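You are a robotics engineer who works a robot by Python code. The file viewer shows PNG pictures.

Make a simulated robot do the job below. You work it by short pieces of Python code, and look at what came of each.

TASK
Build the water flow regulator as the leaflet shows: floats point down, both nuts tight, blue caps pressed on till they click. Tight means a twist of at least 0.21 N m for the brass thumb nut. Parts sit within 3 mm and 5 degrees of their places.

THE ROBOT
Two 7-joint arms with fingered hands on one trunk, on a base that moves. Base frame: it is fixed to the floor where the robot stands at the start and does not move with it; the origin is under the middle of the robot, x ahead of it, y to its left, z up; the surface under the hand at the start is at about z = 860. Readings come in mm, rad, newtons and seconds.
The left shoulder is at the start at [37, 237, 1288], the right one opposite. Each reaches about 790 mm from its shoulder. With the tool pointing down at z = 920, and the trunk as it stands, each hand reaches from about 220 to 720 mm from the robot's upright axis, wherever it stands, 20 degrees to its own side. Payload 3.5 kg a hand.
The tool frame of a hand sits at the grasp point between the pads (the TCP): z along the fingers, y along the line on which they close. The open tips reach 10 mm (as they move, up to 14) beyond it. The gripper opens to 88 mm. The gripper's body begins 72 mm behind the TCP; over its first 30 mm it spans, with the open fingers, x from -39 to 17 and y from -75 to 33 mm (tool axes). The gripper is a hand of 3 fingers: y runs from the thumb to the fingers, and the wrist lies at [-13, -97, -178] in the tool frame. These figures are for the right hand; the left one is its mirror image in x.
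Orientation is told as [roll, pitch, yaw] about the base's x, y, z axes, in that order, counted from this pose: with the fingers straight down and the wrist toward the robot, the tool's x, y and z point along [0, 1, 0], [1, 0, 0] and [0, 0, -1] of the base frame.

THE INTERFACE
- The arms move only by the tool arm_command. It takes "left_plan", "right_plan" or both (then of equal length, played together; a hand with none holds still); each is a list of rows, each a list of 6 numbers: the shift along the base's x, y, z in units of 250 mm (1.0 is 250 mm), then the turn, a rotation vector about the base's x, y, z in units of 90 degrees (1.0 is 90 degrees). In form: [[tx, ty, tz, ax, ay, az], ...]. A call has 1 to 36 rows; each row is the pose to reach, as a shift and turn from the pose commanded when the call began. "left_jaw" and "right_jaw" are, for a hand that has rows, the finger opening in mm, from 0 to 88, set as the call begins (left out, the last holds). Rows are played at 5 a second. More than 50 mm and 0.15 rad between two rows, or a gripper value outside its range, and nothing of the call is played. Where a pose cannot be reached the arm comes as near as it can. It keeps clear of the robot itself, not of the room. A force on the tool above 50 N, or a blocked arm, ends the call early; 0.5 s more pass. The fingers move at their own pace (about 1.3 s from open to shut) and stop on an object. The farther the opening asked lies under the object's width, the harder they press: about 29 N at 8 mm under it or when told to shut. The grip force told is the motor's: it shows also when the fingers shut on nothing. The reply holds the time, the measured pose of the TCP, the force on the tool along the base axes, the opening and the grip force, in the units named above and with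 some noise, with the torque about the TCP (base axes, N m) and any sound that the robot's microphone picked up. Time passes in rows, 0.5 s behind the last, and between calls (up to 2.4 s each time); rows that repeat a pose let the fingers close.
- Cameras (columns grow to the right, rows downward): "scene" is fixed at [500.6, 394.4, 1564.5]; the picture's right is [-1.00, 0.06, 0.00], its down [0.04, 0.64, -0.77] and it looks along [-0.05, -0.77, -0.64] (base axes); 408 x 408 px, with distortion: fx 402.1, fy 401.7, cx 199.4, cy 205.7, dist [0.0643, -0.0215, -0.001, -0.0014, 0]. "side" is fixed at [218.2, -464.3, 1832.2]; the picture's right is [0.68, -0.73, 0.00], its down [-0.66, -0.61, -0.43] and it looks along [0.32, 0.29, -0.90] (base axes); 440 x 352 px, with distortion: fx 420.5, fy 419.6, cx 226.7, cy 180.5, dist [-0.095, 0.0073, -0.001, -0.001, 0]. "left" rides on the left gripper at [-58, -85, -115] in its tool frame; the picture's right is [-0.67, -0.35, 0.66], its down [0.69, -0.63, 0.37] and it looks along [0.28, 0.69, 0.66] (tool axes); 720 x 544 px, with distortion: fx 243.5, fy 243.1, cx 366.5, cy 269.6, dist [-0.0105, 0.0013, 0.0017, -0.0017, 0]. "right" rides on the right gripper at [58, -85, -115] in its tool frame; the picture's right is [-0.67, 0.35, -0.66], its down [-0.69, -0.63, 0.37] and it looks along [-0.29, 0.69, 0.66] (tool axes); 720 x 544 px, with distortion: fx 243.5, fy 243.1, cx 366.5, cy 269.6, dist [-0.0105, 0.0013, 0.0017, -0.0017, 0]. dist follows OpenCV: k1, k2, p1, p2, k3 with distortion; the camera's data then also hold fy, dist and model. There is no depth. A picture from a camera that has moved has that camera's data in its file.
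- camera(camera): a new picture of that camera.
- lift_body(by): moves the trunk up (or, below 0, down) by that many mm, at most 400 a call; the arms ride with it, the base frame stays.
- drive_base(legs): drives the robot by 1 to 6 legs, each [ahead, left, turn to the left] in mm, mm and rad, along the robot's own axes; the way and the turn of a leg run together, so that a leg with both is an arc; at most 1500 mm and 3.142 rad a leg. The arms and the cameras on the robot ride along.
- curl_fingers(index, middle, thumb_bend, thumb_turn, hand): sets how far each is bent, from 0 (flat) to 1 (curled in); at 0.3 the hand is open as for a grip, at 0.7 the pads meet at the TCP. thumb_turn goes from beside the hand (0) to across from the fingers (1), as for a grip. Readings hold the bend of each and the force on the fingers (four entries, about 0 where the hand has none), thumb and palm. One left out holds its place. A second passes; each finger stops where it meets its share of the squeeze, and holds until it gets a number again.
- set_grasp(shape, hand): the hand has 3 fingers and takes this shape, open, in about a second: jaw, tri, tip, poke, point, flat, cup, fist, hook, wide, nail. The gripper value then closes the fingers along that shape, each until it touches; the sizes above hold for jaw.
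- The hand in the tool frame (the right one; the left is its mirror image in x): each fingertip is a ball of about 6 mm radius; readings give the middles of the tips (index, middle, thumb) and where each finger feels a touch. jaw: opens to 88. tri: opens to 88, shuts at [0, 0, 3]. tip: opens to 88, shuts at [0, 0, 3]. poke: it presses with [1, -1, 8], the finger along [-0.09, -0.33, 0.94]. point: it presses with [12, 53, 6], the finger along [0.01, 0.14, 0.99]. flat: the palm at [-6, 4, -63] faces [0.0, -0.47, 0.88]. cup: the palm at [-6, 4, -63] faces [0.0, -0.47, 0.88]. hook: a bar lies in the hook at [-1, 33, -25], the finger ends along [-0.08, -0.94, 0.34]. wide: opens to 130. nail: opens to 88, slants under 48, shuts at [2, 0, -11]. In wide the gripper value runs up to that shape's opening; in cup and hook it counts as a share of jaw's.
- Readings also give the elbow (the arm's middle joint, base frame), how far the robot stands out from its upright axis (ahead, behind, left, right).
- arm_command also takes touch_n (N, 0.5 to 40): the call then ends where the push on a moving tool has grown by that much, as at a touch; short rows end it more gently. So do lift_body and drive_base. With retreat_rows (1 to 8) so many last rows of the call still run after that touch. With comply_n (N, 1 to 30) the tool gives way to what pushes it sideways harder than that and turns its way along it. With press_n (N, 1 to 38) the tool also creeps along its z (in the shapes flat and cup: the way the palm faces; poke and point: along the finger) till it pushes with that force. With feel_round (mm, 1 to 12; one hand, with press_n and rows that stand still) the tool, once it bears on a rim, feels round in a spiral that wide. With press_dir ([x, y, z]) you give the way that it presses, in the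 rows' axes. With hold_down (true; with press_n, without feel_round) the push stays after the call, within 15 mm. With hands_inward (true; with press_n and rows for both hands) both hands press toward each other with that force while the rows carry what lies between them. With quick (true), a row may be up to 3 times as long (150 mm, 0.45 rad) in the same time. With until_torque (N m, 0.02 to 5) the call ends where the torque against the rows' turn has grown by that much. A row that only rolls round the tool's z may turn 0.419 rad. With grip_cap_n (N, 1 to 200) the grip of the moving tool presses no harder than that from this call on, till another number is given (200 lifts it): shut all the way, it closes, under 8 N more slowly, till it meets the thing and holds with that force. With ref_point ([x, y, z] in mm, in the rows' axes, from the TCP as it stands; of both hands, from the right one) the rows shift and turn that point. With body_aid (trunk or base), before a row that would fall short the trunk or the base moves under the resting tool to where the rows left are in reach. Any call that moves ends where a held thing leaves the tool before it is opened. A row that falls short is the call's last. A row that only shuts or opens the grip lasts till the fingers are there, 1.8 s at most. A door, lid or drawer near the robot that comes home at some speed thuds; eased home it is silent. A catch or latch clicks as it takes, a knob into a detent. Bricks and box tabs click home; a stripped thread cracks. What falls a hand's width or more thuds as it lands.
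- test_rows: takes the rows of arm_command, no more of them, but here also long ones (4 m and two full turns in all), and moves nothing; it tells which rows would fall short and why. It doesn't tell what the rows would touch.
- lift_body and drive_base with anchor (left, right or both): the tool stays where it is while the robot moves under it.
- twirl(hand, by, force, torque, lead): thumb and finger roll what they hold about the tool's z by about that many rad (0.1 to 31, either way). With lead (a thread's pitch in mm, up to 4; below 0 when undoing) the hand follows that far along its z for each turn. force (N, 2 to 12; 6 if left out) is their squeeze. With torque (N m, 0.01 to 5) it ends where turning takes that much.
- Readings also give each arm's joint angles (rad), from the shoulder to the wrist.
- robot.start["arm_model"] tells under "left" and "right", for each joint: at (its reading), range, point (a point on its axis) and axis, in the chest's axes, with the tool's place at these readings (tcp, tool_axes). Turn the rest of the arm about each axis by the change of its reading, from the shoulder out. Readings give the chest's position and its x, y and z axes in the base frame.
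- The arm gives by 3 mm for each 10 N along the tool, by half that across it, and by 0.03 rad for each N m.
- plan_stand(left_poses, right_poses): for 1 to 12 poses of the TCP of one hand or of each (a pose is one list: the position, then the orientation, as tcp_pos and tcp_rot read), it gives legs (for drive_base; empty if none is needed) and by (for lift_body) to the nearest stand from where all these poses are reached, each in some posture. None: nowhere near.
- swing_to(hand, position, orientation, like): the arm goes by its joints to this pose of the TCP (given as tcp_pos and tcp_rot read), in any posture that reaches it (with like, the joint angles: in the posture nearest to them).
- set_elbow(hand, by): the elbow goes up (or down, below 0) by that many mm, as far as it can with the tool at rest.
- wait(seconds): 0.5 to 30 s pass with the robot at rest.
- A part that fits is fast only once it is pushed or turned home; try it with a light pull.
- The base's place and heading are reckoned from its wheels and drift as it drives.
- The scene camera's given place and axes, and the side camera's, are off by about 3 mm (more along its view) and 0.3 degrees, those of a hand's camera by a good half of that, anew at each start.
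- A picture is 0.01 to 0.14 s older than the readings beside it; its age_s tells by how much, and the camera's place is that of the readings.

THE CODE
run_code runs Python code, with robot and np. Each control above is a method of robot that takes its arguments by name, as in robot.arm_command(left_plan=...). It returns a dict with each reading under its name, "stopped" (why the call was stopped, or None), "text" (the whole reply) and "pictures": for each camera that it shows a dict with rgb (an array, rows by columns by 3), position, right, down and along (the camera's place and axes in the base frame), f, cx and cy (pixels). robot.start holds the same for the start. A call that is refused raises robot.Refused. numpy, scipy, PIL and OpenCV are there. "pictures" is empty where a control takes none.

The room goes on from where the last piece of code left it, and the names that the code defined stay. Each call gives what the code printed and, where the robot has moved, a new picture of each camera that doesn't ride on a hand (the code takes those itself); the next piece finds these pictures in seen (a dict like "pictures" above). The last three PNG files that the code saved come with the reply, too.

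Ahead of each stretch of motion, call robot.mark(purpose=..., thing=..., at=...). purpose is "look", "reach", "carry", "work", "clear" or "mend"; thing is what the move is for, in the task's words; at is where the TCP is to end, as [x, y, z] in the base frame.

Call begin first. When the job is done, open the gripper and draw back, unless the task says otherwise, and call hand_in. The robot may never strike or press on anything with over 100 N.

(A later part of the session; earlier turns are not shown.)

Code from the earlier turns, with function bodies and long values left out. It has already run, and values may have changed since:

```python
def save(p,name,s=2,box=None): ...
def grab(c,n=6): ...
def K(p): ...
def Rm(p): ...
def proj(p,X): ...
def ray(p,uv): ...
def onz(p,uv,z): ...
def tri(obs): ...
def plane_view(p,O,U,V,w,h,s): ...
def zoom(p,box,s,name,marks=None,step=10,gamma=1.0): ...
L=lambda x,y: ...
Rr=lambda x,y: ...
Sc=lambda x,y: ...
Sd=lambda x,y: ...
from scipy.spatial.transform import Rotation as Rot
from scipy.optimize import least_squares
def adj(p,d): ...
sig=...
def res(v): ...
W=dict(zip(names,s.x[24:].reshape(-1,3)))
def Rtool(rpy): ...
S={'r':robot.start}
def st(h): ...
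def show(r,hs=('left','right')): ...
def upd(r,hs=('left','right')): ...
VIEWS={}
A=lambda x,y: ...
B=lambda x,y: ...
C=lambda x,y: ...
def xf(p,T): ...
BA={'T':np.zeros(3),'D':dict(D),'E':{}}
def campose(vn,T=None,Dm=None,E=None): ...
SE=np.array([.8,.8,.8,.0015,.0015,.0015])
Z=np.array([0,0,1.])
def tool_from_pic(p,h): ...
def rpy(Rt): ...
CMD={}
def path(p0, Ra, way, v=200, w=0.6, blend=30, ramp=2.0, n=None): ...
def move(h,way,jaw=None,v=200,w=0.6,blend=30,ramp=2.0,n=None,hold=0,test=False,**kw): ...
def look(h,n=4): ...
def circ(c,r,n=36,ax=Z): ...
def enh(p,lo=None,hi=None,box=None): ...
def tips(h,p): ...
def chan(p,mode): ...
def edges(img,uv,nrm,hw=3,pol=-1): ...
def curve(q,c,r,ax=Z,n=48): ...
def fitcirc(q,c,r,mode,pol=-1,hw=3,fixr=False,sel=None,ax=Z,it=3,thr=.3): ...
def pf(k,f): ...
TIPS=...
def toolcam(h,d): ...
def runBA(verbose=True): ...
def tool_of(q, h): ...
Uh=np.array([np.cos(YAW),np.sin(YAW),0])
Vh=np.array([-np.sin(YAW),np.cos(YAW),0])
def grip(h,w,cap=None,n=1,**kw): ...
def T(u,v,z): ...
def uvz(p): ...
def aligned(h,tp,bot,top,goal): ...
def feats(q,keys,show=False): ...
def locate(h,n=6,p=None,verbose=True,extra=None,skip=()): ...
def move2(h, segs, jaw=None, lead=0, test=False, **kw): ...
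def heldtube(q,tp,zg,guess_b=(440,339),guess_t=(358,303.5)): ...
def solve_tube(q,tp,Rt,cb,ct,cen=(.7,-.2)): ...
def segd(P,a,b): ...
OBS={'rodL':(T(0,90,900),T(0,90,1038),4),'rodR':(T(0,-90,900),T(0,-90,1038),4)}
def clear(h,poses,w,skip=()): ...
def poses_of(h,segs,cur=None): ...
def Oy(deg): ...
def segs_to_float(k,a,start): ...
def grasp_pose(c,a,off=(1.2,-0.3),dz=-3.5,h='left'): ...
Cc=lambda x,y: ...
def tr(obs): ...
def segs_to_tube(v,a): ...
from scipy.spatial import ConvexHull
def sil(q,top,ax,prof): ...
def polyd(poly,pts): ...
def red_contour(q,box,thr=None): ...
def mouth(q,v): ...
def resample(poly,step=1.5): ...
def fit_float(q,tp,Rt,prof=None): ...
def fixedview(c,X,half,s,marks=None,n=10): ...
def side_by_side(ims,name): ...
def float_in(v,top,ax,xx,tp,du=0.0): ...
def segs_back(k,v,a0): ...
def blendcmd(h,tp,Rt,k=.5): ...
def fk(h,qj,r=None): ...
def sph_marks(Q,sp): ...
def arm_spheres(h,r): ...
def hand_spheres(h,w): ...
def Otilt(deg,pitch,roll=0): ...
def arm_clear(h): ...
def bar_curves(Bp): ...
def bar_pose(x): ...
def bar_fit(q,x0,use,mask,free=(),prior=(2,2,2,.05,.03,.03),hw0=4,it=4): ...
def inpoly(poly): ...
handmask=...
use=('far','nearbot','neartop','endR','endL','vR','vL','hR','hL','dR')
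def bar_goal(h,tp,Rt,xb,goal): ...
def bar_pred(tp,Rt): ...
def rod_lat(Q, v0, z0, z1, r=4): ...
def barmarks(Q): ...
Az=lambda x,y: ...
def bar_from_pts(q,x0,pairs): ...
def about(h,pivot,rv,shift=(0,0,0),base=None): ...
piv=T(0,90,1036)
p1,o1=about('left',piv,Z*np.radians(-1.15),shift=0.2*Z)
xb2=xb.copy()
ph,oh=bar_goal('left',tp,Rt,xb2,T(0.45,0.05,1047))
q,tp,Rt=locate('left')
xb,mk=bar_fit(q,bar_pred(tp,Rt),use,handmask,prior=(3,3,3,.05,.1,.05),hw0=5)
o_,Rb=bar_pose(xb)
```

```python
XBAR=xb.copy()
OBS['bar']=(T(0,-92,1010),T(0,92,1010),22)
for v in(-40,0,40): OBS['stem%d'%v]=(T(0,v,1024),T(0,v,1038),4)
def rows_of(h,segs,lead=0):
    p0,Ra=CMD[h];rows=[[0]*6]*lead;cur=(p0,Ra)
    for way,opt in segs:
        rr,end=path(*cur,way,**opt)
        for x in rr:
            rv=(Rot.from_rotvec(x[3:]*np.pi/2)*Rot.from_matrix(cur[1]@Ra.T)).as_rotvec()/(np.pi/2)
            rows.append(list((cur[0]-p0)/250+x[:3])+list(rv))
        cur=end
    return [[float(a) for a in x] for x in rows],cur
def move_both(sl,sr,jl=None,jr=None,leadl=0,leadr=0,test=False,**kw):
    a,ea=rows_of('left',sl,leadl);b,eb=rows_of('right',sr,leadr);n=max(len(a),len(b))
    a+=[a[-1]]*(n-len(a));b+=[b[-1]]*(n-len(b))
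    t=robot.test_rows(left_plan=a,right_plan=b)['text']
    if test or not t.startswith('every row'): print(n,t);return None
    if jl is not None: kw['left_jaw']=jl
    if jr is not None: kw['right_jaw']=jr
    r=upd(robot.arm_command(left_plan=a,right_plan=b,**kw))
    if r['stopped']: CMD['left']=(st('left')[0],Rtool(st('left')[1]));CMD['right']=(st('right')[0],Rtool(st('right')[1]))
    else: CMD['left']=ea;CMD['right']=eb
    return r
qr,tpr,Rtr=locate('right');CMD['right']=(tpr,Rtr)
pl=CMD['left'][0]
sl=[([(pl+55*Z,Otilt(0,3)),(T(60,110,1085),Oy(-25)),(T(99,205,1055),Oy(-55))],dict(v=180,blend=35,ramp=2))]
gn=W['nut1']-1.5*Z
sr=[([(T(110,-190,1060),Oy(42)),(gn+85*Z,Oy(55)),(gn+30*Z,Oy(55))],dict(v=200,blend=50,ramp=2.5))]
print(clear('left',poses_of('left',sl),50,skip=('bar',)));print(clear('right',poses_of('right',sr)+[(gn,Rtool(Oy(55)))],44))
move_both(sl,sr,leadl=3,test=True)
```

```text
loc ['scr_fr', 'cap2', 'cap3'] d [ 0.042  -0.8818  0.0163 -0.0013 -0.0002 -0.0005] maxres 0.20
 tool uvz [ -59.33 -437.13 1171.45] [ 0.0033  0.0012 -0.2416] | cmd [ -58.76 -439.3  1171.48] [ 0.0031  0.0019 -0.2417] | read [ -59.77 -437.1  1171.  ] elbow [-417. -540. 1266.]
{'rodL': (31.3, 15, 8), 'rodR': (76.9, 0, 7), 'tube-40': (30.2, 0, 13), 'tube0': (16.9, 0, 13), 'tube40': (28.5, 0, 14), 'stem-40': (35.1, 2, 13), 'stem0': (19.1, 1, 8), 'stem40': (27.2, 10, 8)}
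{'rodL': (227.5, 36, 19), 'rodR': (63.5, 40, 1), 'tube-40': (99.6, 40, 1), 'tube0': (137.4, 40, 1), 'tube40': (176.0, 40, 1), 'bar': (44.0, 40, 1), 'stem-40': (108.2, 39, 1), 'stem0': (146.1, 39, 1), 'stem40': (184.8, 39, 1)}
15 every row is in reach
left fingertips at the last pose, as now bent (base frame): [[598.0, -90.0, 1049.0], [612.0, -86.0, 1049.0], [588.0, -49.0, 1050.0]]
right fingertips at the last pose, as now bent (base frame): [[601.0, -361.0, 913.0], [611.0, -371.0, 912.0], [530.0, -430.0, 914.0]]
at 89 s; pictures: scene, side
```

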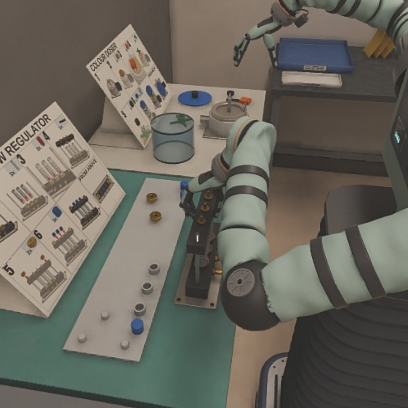

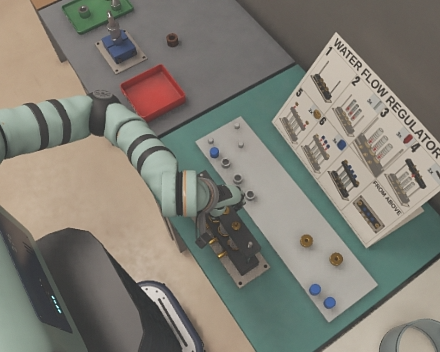

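```python
robot.mark(purpose='reach',thing='brass thumb nut',at=gn.round(1).tolist())
r=upd(robot.set_grasp(shape='tip',hand='right'),('right',));print(r['right_fingertips'])
move_both(sl,sr,jl=50,jr=44,leadl=4)
print(S['r']['right_fingertips'])
ql,tpl,Rtl=locate('left');q,tp,Rt=locate('right')
print(arm_clear('right'))
zoom(q,(0,0,720,544),2,'a.png',step=50,marks=proj(q,np.array([W[k] for k in W if k[:2] in('ca','nu','sc','hl')])))
zoom(ql,(300,0,720,420),3,'b.png',step=50,marks=proj(ql,np.array([W[k] for k in W if k[:2] in('ca','nu','sc','hl')]+[T(.4,90,1042),T(.2,-90,1042)])))
```

```text
t 90.0 stopped: None
  right [289.4, -654.1, 1170.9] [0.002, 0.002, -0.243] F [-0.4, 0.6, -0.7] T [0.01, -0.01, -0.02] w 86.1 gf 0.1
[[0.1, 48.4, 2.0], [-6.7, -2.7, -38.0], [0.3, -50.2, 1.4]]
t 95.1 stopped: None
  left [597.7, -66.5, 1051.9] [-0.001, 0.004, -1.192] F [0.5, -0.7, 0.3] T [-0.01, 0.01, 0.03] w 49.9 gf 0.1
  right [567.1, -397.0, 914.5] [-0.003, -0.003, 0.722] F [-0.1, 0.7, 0.1] T [-0.01, 0.0, 0.01] w 43.7 gf 0.0
  > left joints allow a turn about the tool's z of: [1.571, -1.745]
  > right joints allow a turn about the tool's z of: [2.618, -0.873]
[[0.2, 27.2, 3.4], [-6.7, -2.5, -40.5], [-0.4, -28.8, 3.5]]
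 loc ['scr_nl', 'scr_fl', 'scr_fr', 'cap1', 'hld1'] d [-0.3616  1.2428 -0.5122 -0.0005 -0.0003 -0.0023] maxres 0.35
 tool uvz [ 100.36  207.91 1053.54] [ 0.0003  0.0071 -1.1947] | cmd [  99.  205. 1055.] [ 0.      0.     -1.1988] | read [ 101.08  206.64 1051.9 ] elbow [-183.  426. 1140.]
 loc ['scr_fr'] d [ 0.9577 -0.6237  1.6203 -0.0003 -0.0008 -0.0002] maxres 0.04
 tool uvz [ 150.45 -120.58  914.6 ] [-0.0038 -0.0033  0.7211] | cmd [ 150.27 -121.89  912.64] [0.    0.    0.721] | read [ 149.55 -121.71  914.5 ] elbow [-151. -350. 1112.]
{'rodL': 264.2, 'rodR': 110.2, 'tube-40': 156.3, 'tube0': 188.0, 'tube40': 221.8, 'bar': 102.6, 'stem-40': 148.7, 'stem0': 182.7, 'stem40': 218.2}
at 95 s; pictures: scene, side, a.png, b.png
```

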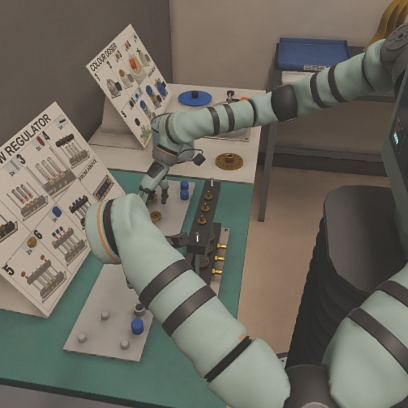

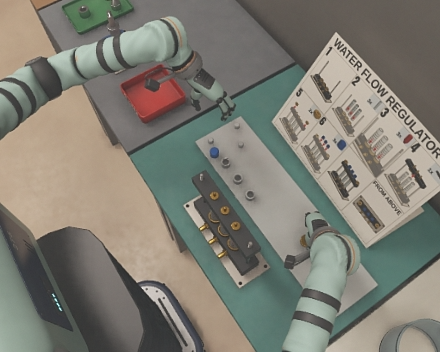

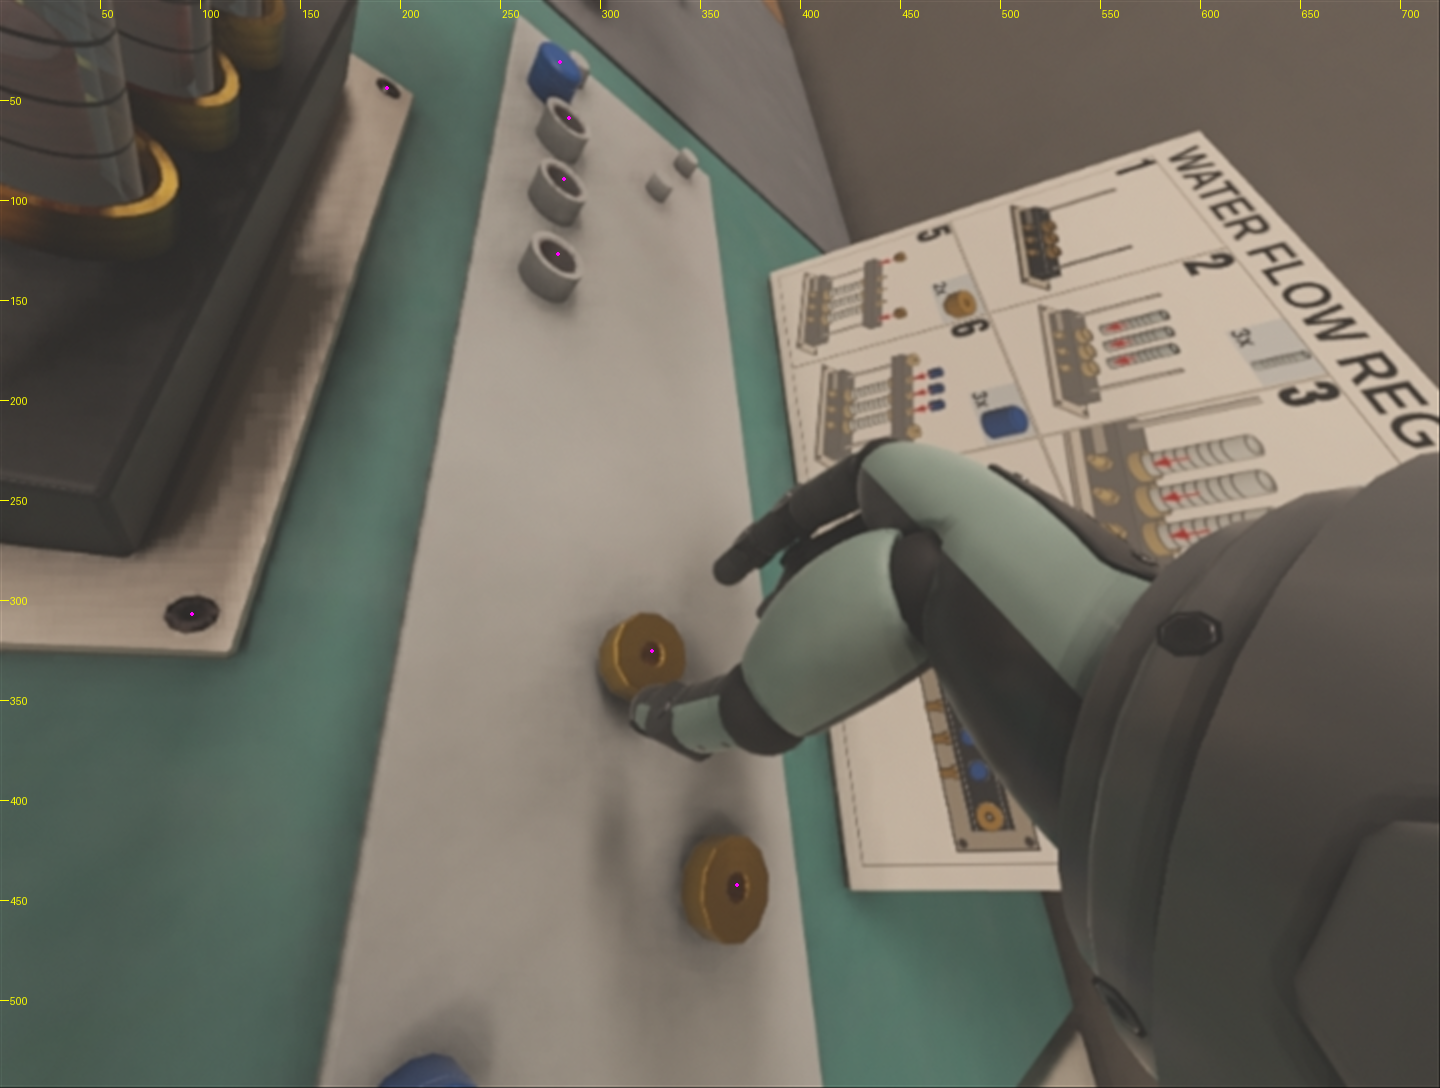

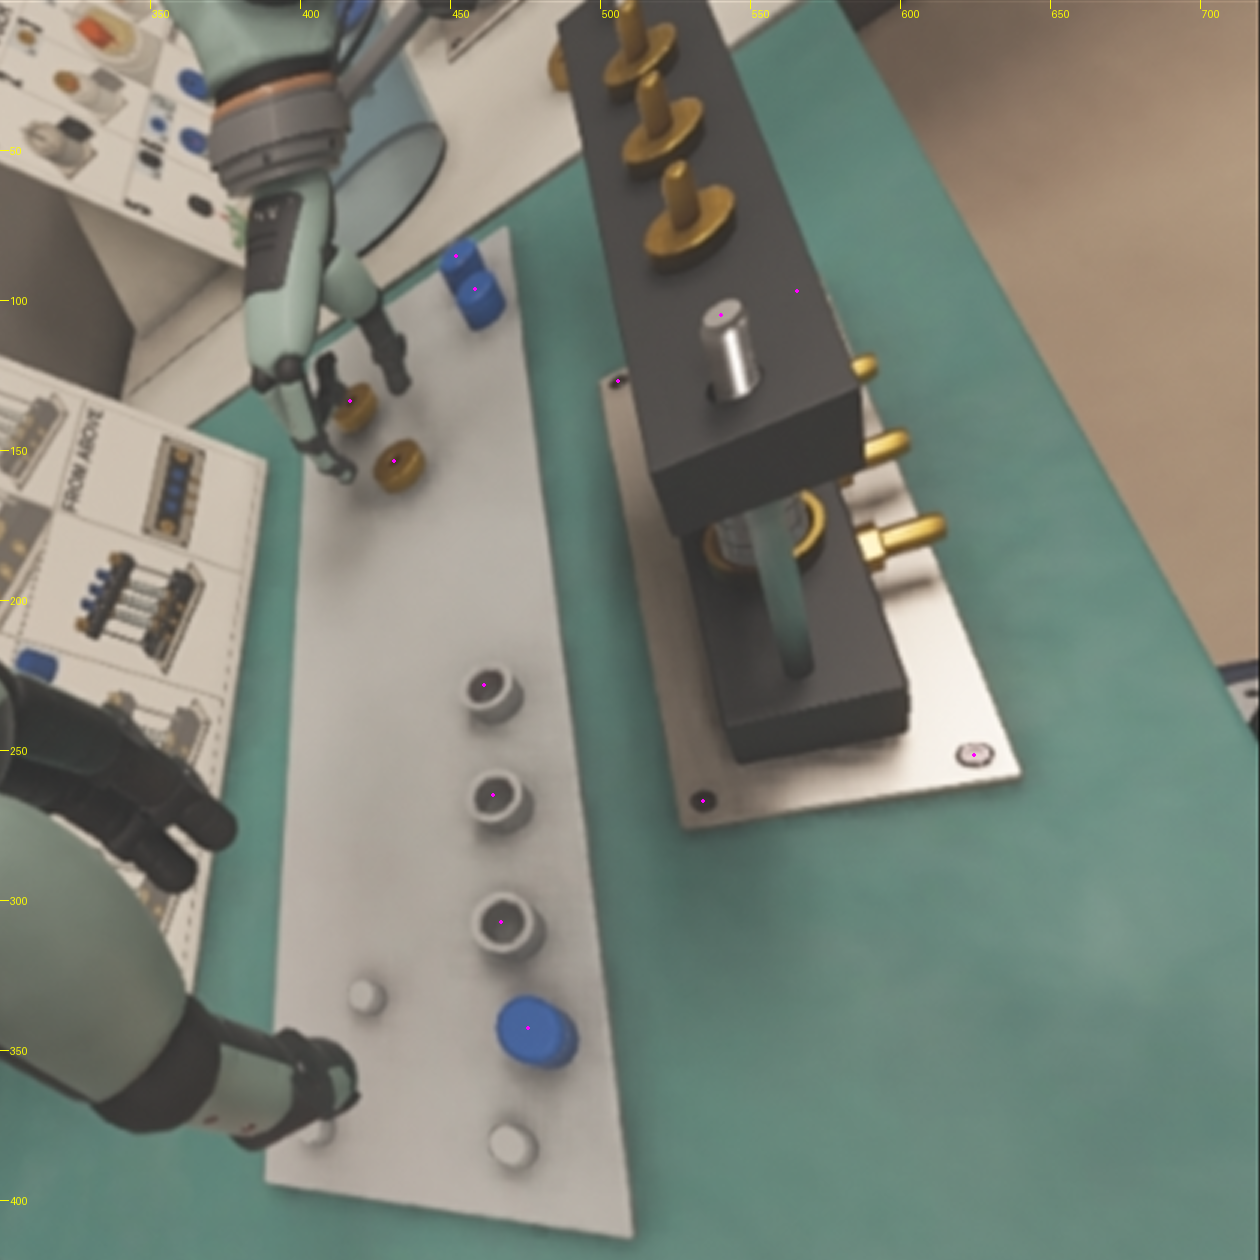

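```python
QN0=q;QL0=ql
zoom(enh(q,0,200),(285,255,405,385),9,'a.png')
zoom(enh(q,0,200),(325,400,405,490),9,'b.png')
side_by_side([zoom(enh(q,0,200),(245,5,315,165),6,None),zoom(enh(q,0,200),(170,25,215,65),8,None)],'c.png')
for k,r_,m in [('scr_fl',4.22,'dark'),('scr_fr',4.22,'dark'),('hld1',11.95,'gray'),('hld2',11.95,'gray'),('hld3',11.95,'gray'),('cap1',11.5,'blue')]:
    f=fitcirc(q,W[k],r_,m);pf(k,f);print('    ',(uvz(f['c'])-uvz(W[k])).round(2))
```

```text
scr_fl [ 513.85 -138.88  867.21] r 4.43 [194.04  44.11] med 0.25 n 48
     [0.3  0.26 0.  ]
scr_fr [ 458.55 -364.67  867.07] r 4.34 [ 96.04 306.83] med 0.10 n 48
     [-0.01 -0.02  0.  ]
hld1 [ 593.05 -113.9   885.  ] r 12.18 [284.53  59.09] med 0.20 n 33
     [0.3 0.  0. ]
hld2 [ 580.27 -167.34  885.  ] r 12.26 [282.44  89.96] med 0.28 n 36
     [ 0.65 -0.14  0.  ]
hld3 [ 567.03 -220.93  885.  ] r 12.13 [279.44 127.4 ] med 0.15 n 34
     [ 0.39 -0.29  0.  ]
cap1 [595.62 -71.23 888.14] r 11.56 [280.77  30.86] med 0.48 n 45
     [0.71 0.97 0.  ]
at 95 s; pictures: a.png, b.png, c.png
```

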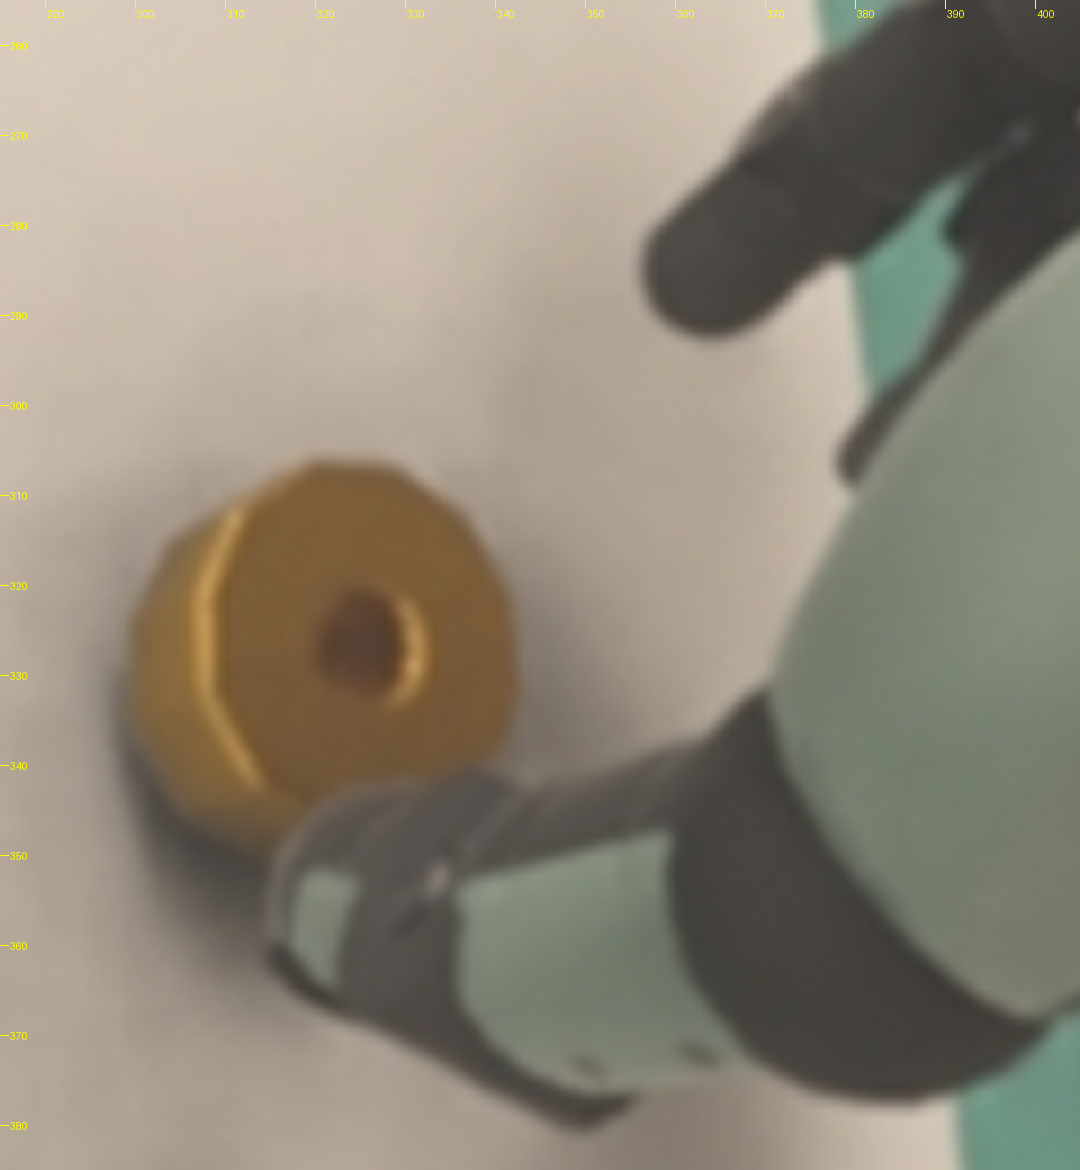

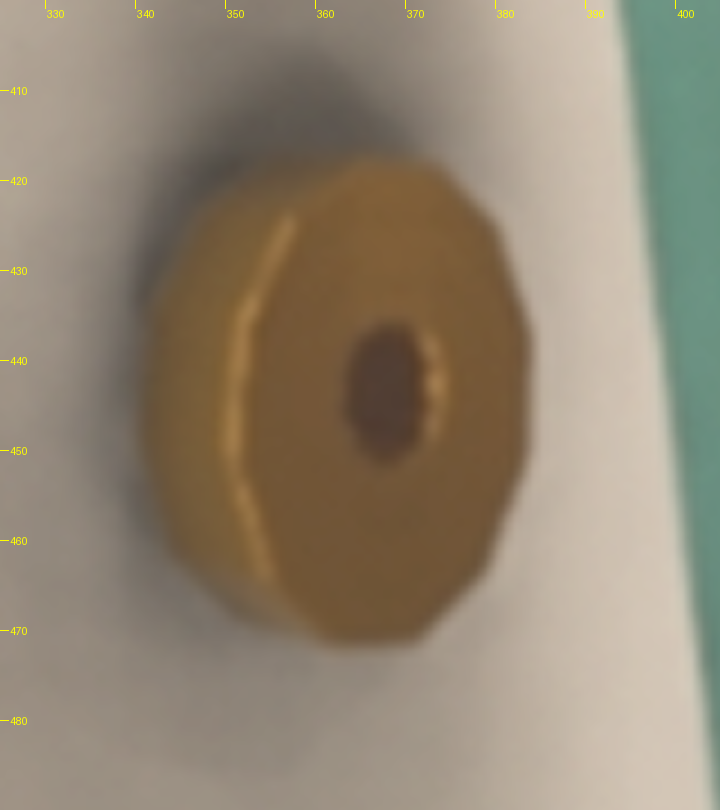

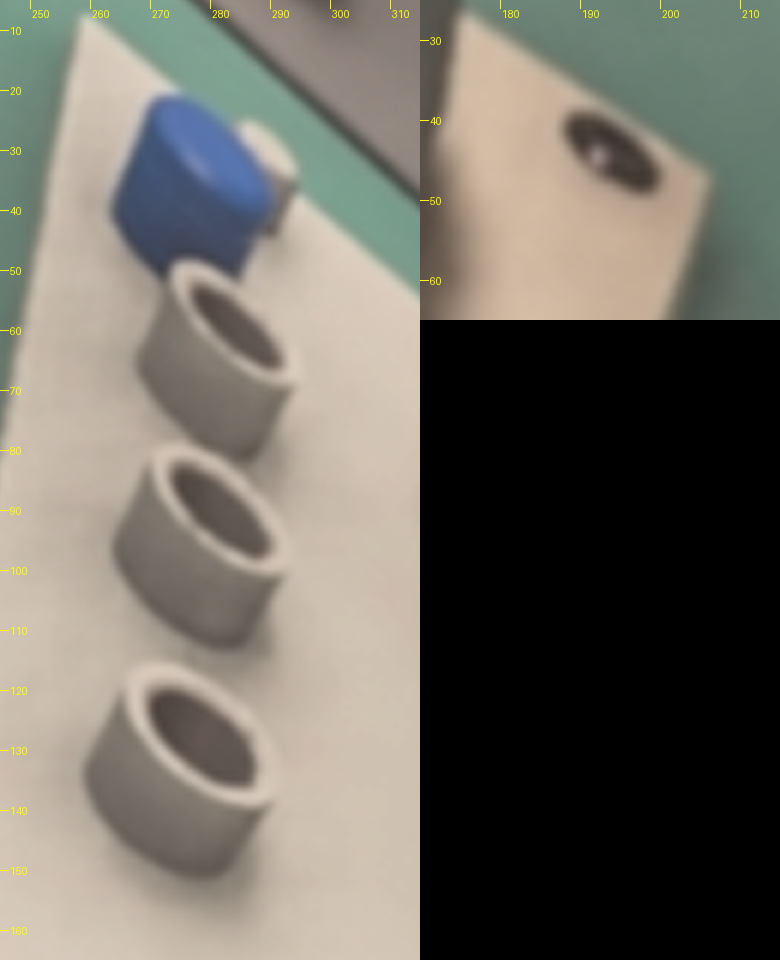

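```python
obsN={k:fitcirc(q,W[k],r_,m)['uv'] for k,r_,m in [('scr_fl',4.22,'dark'),('scr_fr',4.22,'dark'),('hld1',11.95,'gray'),('hld2',11.95,'gray'),('hld3',11.95,'gray')]}
obsN.update(nut1=(326.2,326.7),nut2=(368.8,443.4),tray_nl=(258.6,6.0))
VIEWS['Nright']=dict(pic=q['raw'],cam='right',pre=False,obs=obsN)
TIPS['right'].append(((0.1,27.4,3.2),(364.2,284.6)))
def refit_right():
    vs=[n for n in VIEWS if VIEWS[n]['cam']=='right'];fr=['nut1','nut2','cap2','cap3']
    x0=np.r_[BA['D']['right'],np.concatenate([BA['E'].get(n,np.zeros(6)) for n in vs]),np.concatenate([W[k] for k in fr])]
    def un(x):
        Dm=dict(BA['D']);Dm['right']=x[:6];E=dict(BA['E']);E.update(zip(vs,x[6:6+6*len(vs)].reshape(-1,6)));Wn=dict(W);Wn.update(zip(fr,x[6+6*len(vs):].reshape(-1,3)));return Dm,E,Wn
    def f(x):
        Dm,E,Wn=un(x);out=[Dm['right']/sig['right']]+[E[n]/SE for n in vs]
        out.append((proj(toolcam('right',Dm['right']),[t[0] for t in TIPS['right']])-np.array([t[1] for t in TIPS['right']])).ravel()/.7)
        for n,v in VIEWS.items():
            ks=[k for k in v['obs'] if (n in vs or k in fr)]
            if not ks: continue
            w=np.array([.7 if k.startswith(('rodLbot','rodRbot','tray')) or (k.startswith('nut') and n[0] in '01') else .35 for k in ks])
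            out.append(((proj(campose(n,None,Dm,E),[Wn[k] for k in ks])-np.array([v['obs'][k] for k in ks]))/w[:,None]).ravel())
        return np.concatenate(out)
    s=least_squares(f,x0,loss='soft_l1',x_scale='jac');Dm,E,Wn=un(s.x);BA.update(D=Dm,E=E);W.update(Wn)
    print(Dm['right'],[E[n].round(4) for n in vs],{k:uvz(W[k]).round(1) for k in fr})
    print('tips',(proj(toolcam('right',Dm['right']),[t[0] for t in TIPS['right']])-np.array([t[1] for t in TIPS['right']])).round(1).tolist())
refit_right()
q=campose('Nright');tp,Rt=tool_of(q,'right');print(uvz(tp),rpy(Rt))
print({k:(proj(q,W[k])[0]-uv).round(1).tolist() for k,uv in obsN.items()})
def ngon(c,r,ph,n=12,ax=Z,ref=None):
    a=np.cross(ax,Vh if ref is None else ref)*-1;a/=np.linalg.norm(a);b=np.cross(ax,a);t=ph+np.arange(n)*2*np.pi/n
    return c+r*(np.cos(t)[:,None]*a+np.sin(t)[:,None]*b)
def nut_sil(q,top,ax,r,ph,th):
    P=np.vstack([ngon(top,r,ph,ax=ax),ngon(top-ax*th,r,ph,ax=ax)]);uv=proj(q,P);return uv[ConvexHull(uv).vertices]
def fit_nut_table(q,k,mask):
    best=None;img=chan(q,'brass')
    for ph0 in (0,.17,.35):
        x=np.r_[W[k][:2],15.,ph0,11.]
        for it in range(3):
            uv,nr=resample(nut_sil(q,np.r_[x[:2],W[k][2]],Z,*x[2:]));e,g=edges(img,uv,nr,3 if it==0 else 1.5,-1);m=mask(uv)&(g>.3*np.percentile(g,70))
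            s=least_squares(lambda x:polyd(nut_sil(q,np.r_[x[:2],W[k][2]],Z,*x[2:]),e[m]),x,loss='soft_l1',f_scale=.4);x=s.x
        if best is None or s.cost/m.sum()<best[0]: best=(s.cost/m.sum(),x)
    x=best[1];print(k,uvz(np.r_[x[:2],W[k][2]]).round(2),'r %.2f corner at %.1f deg, thick %.1f'%(x[2],np.degrees(x[3])%30,x[4]),'cost %.3f'%best[0]);return x
xn1=fit_nut_table(q,'nut1',lambda uv:(uv[:,1]<338)|(uv[:,0]<312));xn2=fit_nut_table(q,'nut2',lambda uv:uv[:,0]>0)
```

```text
[ 1.4527  1.168   0.5564  0.0001 -0.0011  0.0023] [array([ 0.016 , -0.0283, -0.3685,  0.0002, -0.0008,  0.0006]), array([-0.309 , -0.0745, -0.3633, -0.    ,  0.0013, -0.0006]), array([ 0.4416, -0.8394,  1.1889, -0.0007, -0.0006,  0.0005])] {'nut1': array([ 150.6, -122.2,  883.8]), 'nut2': array([ 180. , -197. ,  885.1]), 'cap2': array([  94.7, -224.2,  887. ]), 'cap3': array([ 103.5, -266.1,  887.3])}
tips [[0.2, 0.5], [-0.8, -0.3], [0.4, 0.5]]
[ 149.7319 -120.448   914.6214] [-0.004  -0.0032  0.7219]
{'scr_fl': [0.0, 0.1], 'scr_fr': [0.1, 0.2], 'hld1': [0.2, 0.0], 'hld2': [-0.2, -0.3], 'hld3': [-0.0, -0.3], 'nut1': [-0.1, -0.1], 'nut2': [-0.0, -0.0], 'tray_nl': [-0.0, 2.0]}
nut1 [ 150.26 -122.26  883.79] r 14.80 corner at 18.2 deg, thick 10.4 cost 0.022
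nut2 [ 179.34 -196.84  885.1 ] r 14.68 corner at 2.5 deg, thick 10.1 cost 0.028
at 95 s; pictures: none, as the robot has not moved
```

```python
W['nut1']=np.r_[(xn1[:2]+W['nut1'][:2])/2,884.2];W['nut2']=np.r_[(xn2[:2]+W['nut2'][:2])/2,884.7]
blendcmd('right',tp,Rt,.7)
an=63
gn=grasp_pose(W['nut1'],an,off=(0,-.3),dz=-1.6,h='right')
robot.mark(purpose='reach',thing='brass thumb nut',at=gn.round(1).tolist())
move2('right',[([(gn+18*Z,Oy(an)),(gn,Oy(an))],dict(v=70,w=.5,ramp=1,blend=6))])
q,tp,Rt=locate('right')
boxr=(290,250,420,385)
zoom(enh(q,0,200),boxr,8,'a.png',marks=proj(q,ngon(W['nut1'],14.75,xn1[3])))
print('nut in tool',Rt.T@(W['nut1']-tp))
```

```text
t 96.2 stopped: None
  right [567.2, -398.7, 885.1] [0.001, 0.001, 0.862] F [-0.5, 0.1, -0.6] T [0.0, 0.02, -0.01] w 43.7 gf 0.0
  > right joints allow a turn about the tool's z of: [2.618, -0.524]
 loc ['scr_fl'] d [ 1.2018  0.2338  0.748   0.0007 -0.001  -0.0006] maxres 0.09
 tool uvz [ 150.94 -121.46  884.25] [-0.0001 -0.0004  0.8618] | cmd [ 150.56 -121.97  882.6 ] [0.     0.     0.8607] | read [ 150.05 -123.34  885.1 ] elbow [-146. -327. 1107.]
nut in tool [ 0.1052 -0.9235  0.0464]
at 96 s; pictures: scene, side, a.png
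```

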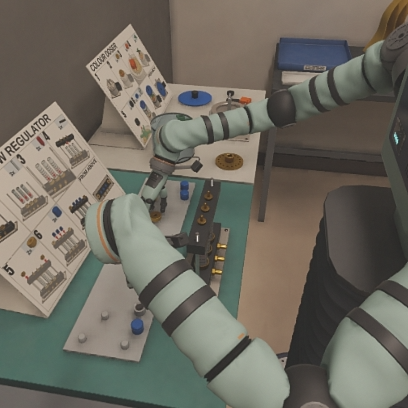

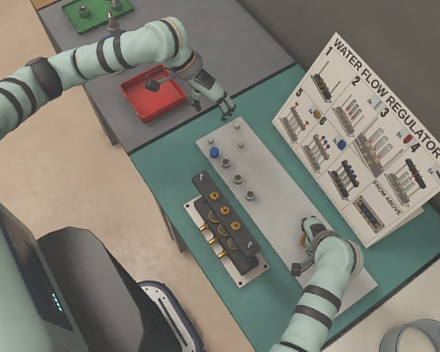

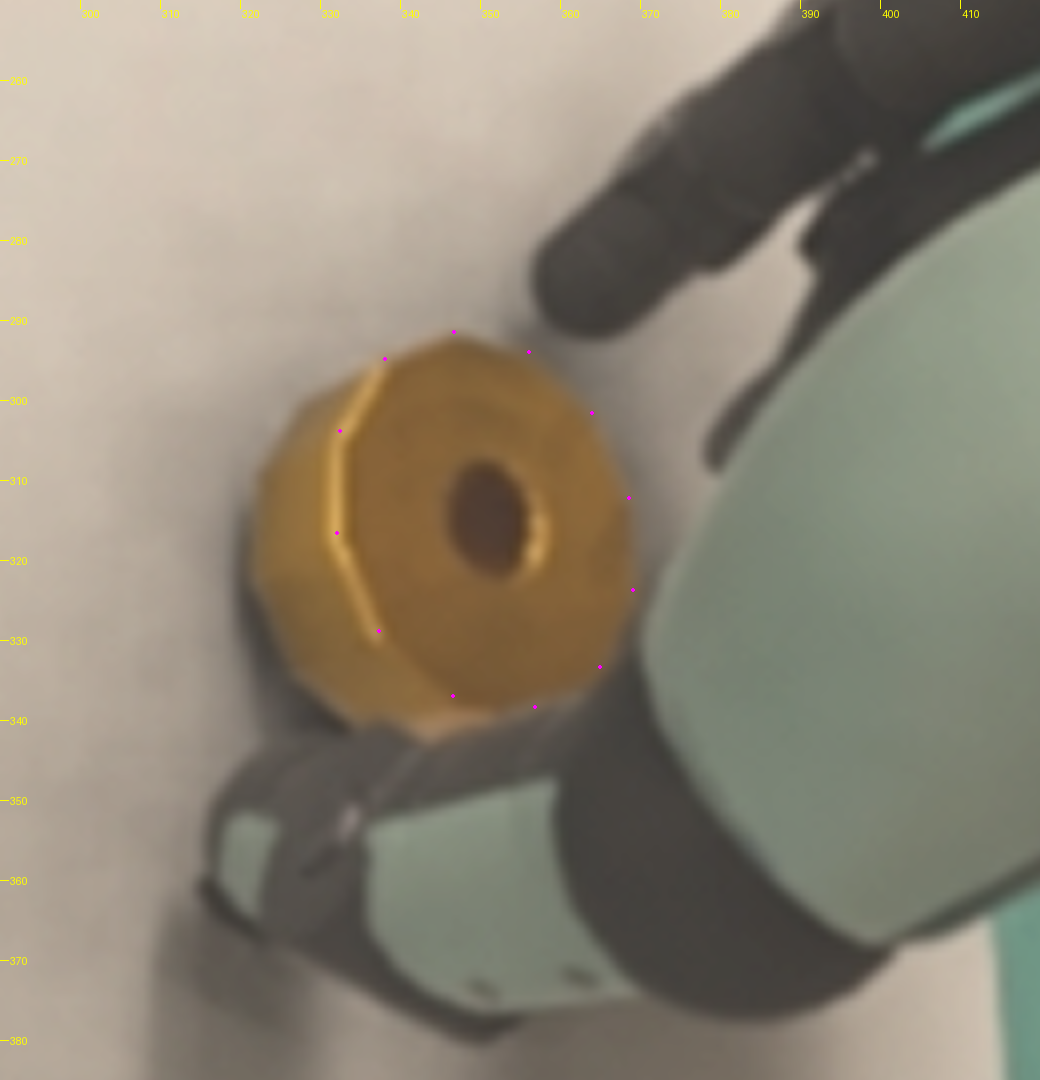

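```python
p0=CMD['right'][0]
r=upd(robot.arm_command(right_plan=[[0,0,-1.8/250,0,0,0]]*7,right_jaw=14,grip_cap_n=7.5),('right',));print(r['right_fingertips'],r['right_finger forces'])
CMD['right']=(p0-1.8*Z,CMD['right'][1])
q,tp,Rt=locate('right')
zoom(enh(q,0,200),boxr,8,'a.png',marks=proj(q,ngon(W['nut1'],14.75,xn1[3])))
```

```text
t 97.8 stopped: None
  right [567.1, -397.9, 882.1] [0.0, 0.001, 0.862] F [0.4, -0.8, -0.5] T [0.01, 0.02, 0.03] w 22.9 gf 7.2
  > right joints allow a turn about the tool's z of: [2.618, -0.524]
[[0.3, 17.5, 3.1], [-6.5, -3.0, -45.9], [-0.3, -19.1, 1.4]] [6.4, 0.0, 0.0, 0.1, 6.5, 0.1]
 loc [] d [0. 0. 0. 0. 0. 0.] maxres 0.00
 tool uvz [ 149.72 -122.04  880.91] [0.0002 0.0009 0.8614] | cmd [ 150.56 -121.97  880.8 ] [0.     0.     0.8607] | read [ 149.76 -122.59  882.1 ] elbow [-145. -326. 1108.]
at 98 s; pictures: scene, side, a.png
```

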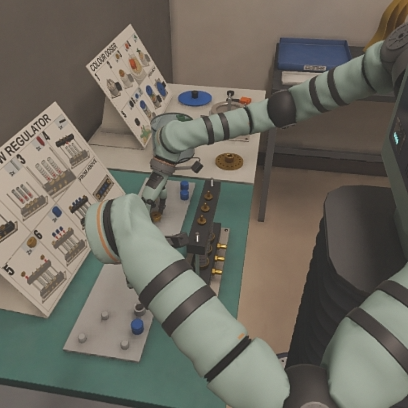

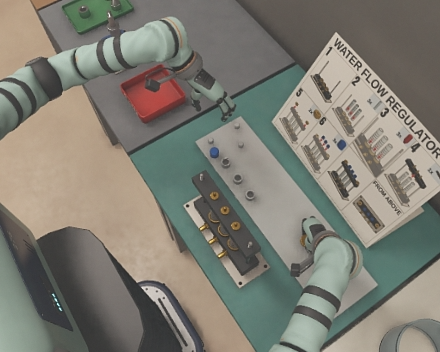

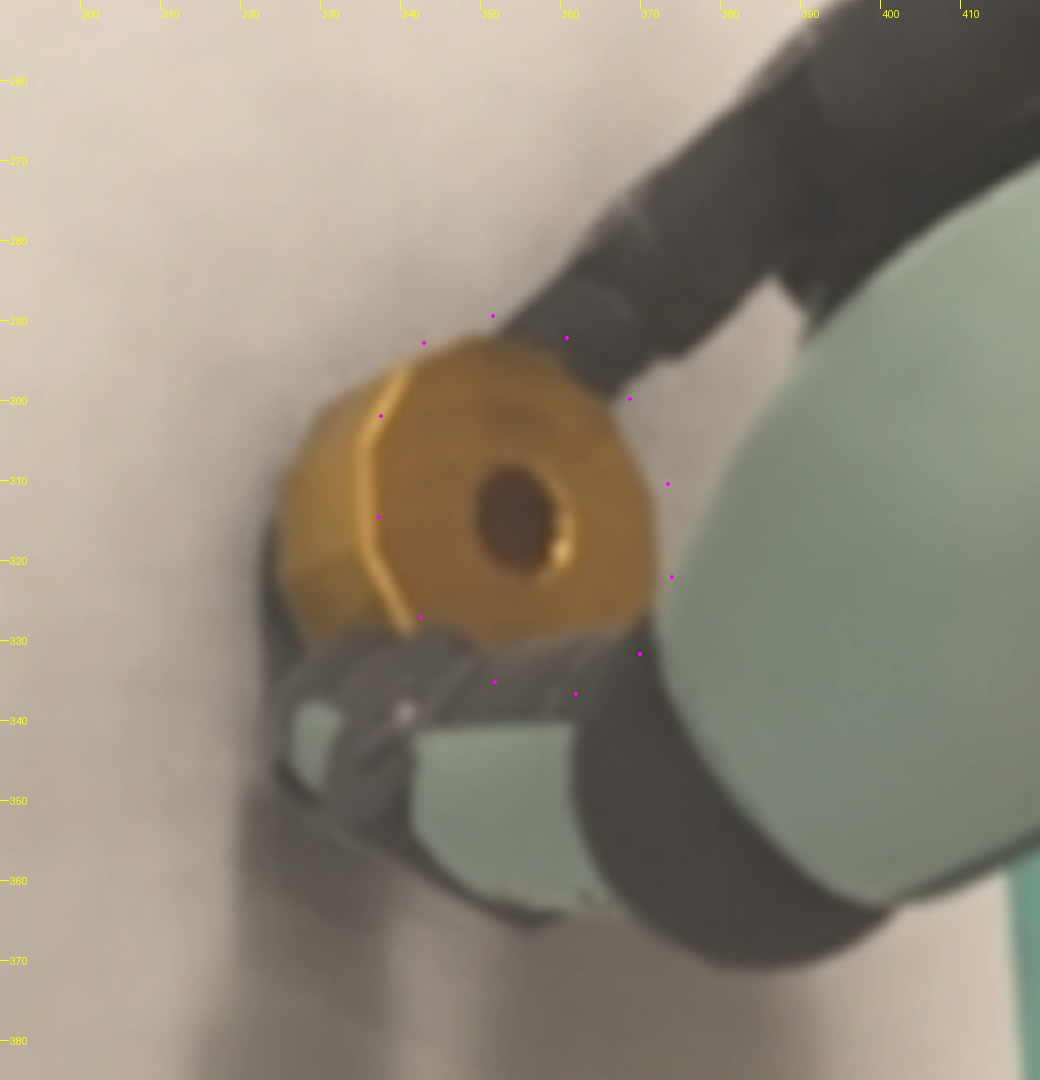

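```python
p0=CMD['right'][0];an=60
tg=T(.4,90.1,1064)+Rtool(Oy(an))@np.array([0,.7,0])
sg=[([(p0+90*Z,Oy(63)),(T(85,10,1075),Oy(an)),(tg+16*Z+6*Uh-5*Vh,Oy(an))],dict(v=190,blend=40,ramp=2)),([(tg,Oy(an))],dict(v=60,ramp=.5,n=2))]
print(clear('right',poses_of('right',sg),28))
robot.mark(purpose='carry',thing='brass thumb nut',at=(tg-9*Z).round(1).tolist())
move2('right',sg,grip_cap_n=12)
q,tp,Rt=locate('right');ql,tpl,Rtl=locate('left');print(S['r']['right_fingertips'])
zoom(enh(q,0,200),(250,250,420,400),7,'a.png',marks=proj(q,circ(T(.4,90.1,1042),3.5)))
zoom(enh(ql,0,220),(480,20,600,160),8,'b.png',marks=proj(ql,circ(T(.4,90.1,1042),3.5)))
zoom(q,(0,0,720,544),1.6,'c.png',step=50,marks=proj(q,np.array([W[k] for k in W if k[:2] in('ca','sc','hl')])))
```

```text
{'rodL': (18.6, 79, 8), 'rodR': (78.9, 20, 11), 'tube-40': (84.8, 23, 8), 'tube0': (73.3, 33, 8), 'tube40': (55.3, 79, 8), 'bar': (22.8, 79, 8), 'stem-40': (70.2, 28, 9), 'stem0': (48.2, 33, 8), 'stem40': (30.1, 79, 8)}
t 101.8 stopped: None
  right [471.6, -156.0, 1065.8] [0.001, -0.002, 0.806] F [-0.4, 0.4, 0.6] T [-0.01, 0.0, 0.0] w 20.9 gf 11.4
  > right joints allow a turn about the tool's z of: [1.396, -2.094]
 loc ['scr_nl'] d [ 0.8693 -1.1825  0.7371 -0.0011 -0.0013 -0.0003] maxres 0.11
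 tool uvz [   0.85   91.08 1066.96] [ 0.0014 -0.0015  0.8059] | cmd [   0.75   90.71 1064.  ] [0.     0.     0.8083] | read [  -0.26   89.84 1065.8 ] elbow [ -97. -270. 1170.]
 loc ['scr_nl', 'scr_fl', 'scr_fr', 'cap1', 'cap3', 'hld1'] d [-0.8021 -0.3008  0.1403 -0.0011 -0.0002 -0.0035] maxres 0.54
 tool uvz [ 100.49  207.62 1052.81] [ 0.0011  0.007  -1.1942] | cmd [  99.  205. 1055.] [ 0.      0.     -1.1988] | read [ 100.42  205.97 1051.4 ] elbow [-182.  428. 1139.]
[[-0.1, 15.8, 2.1], [-7.3, -2.2, -49.3], [0.3, -19.0, 2.4]]
at 102 s; pictures: scene, side, a.png, b.png, c.png
```

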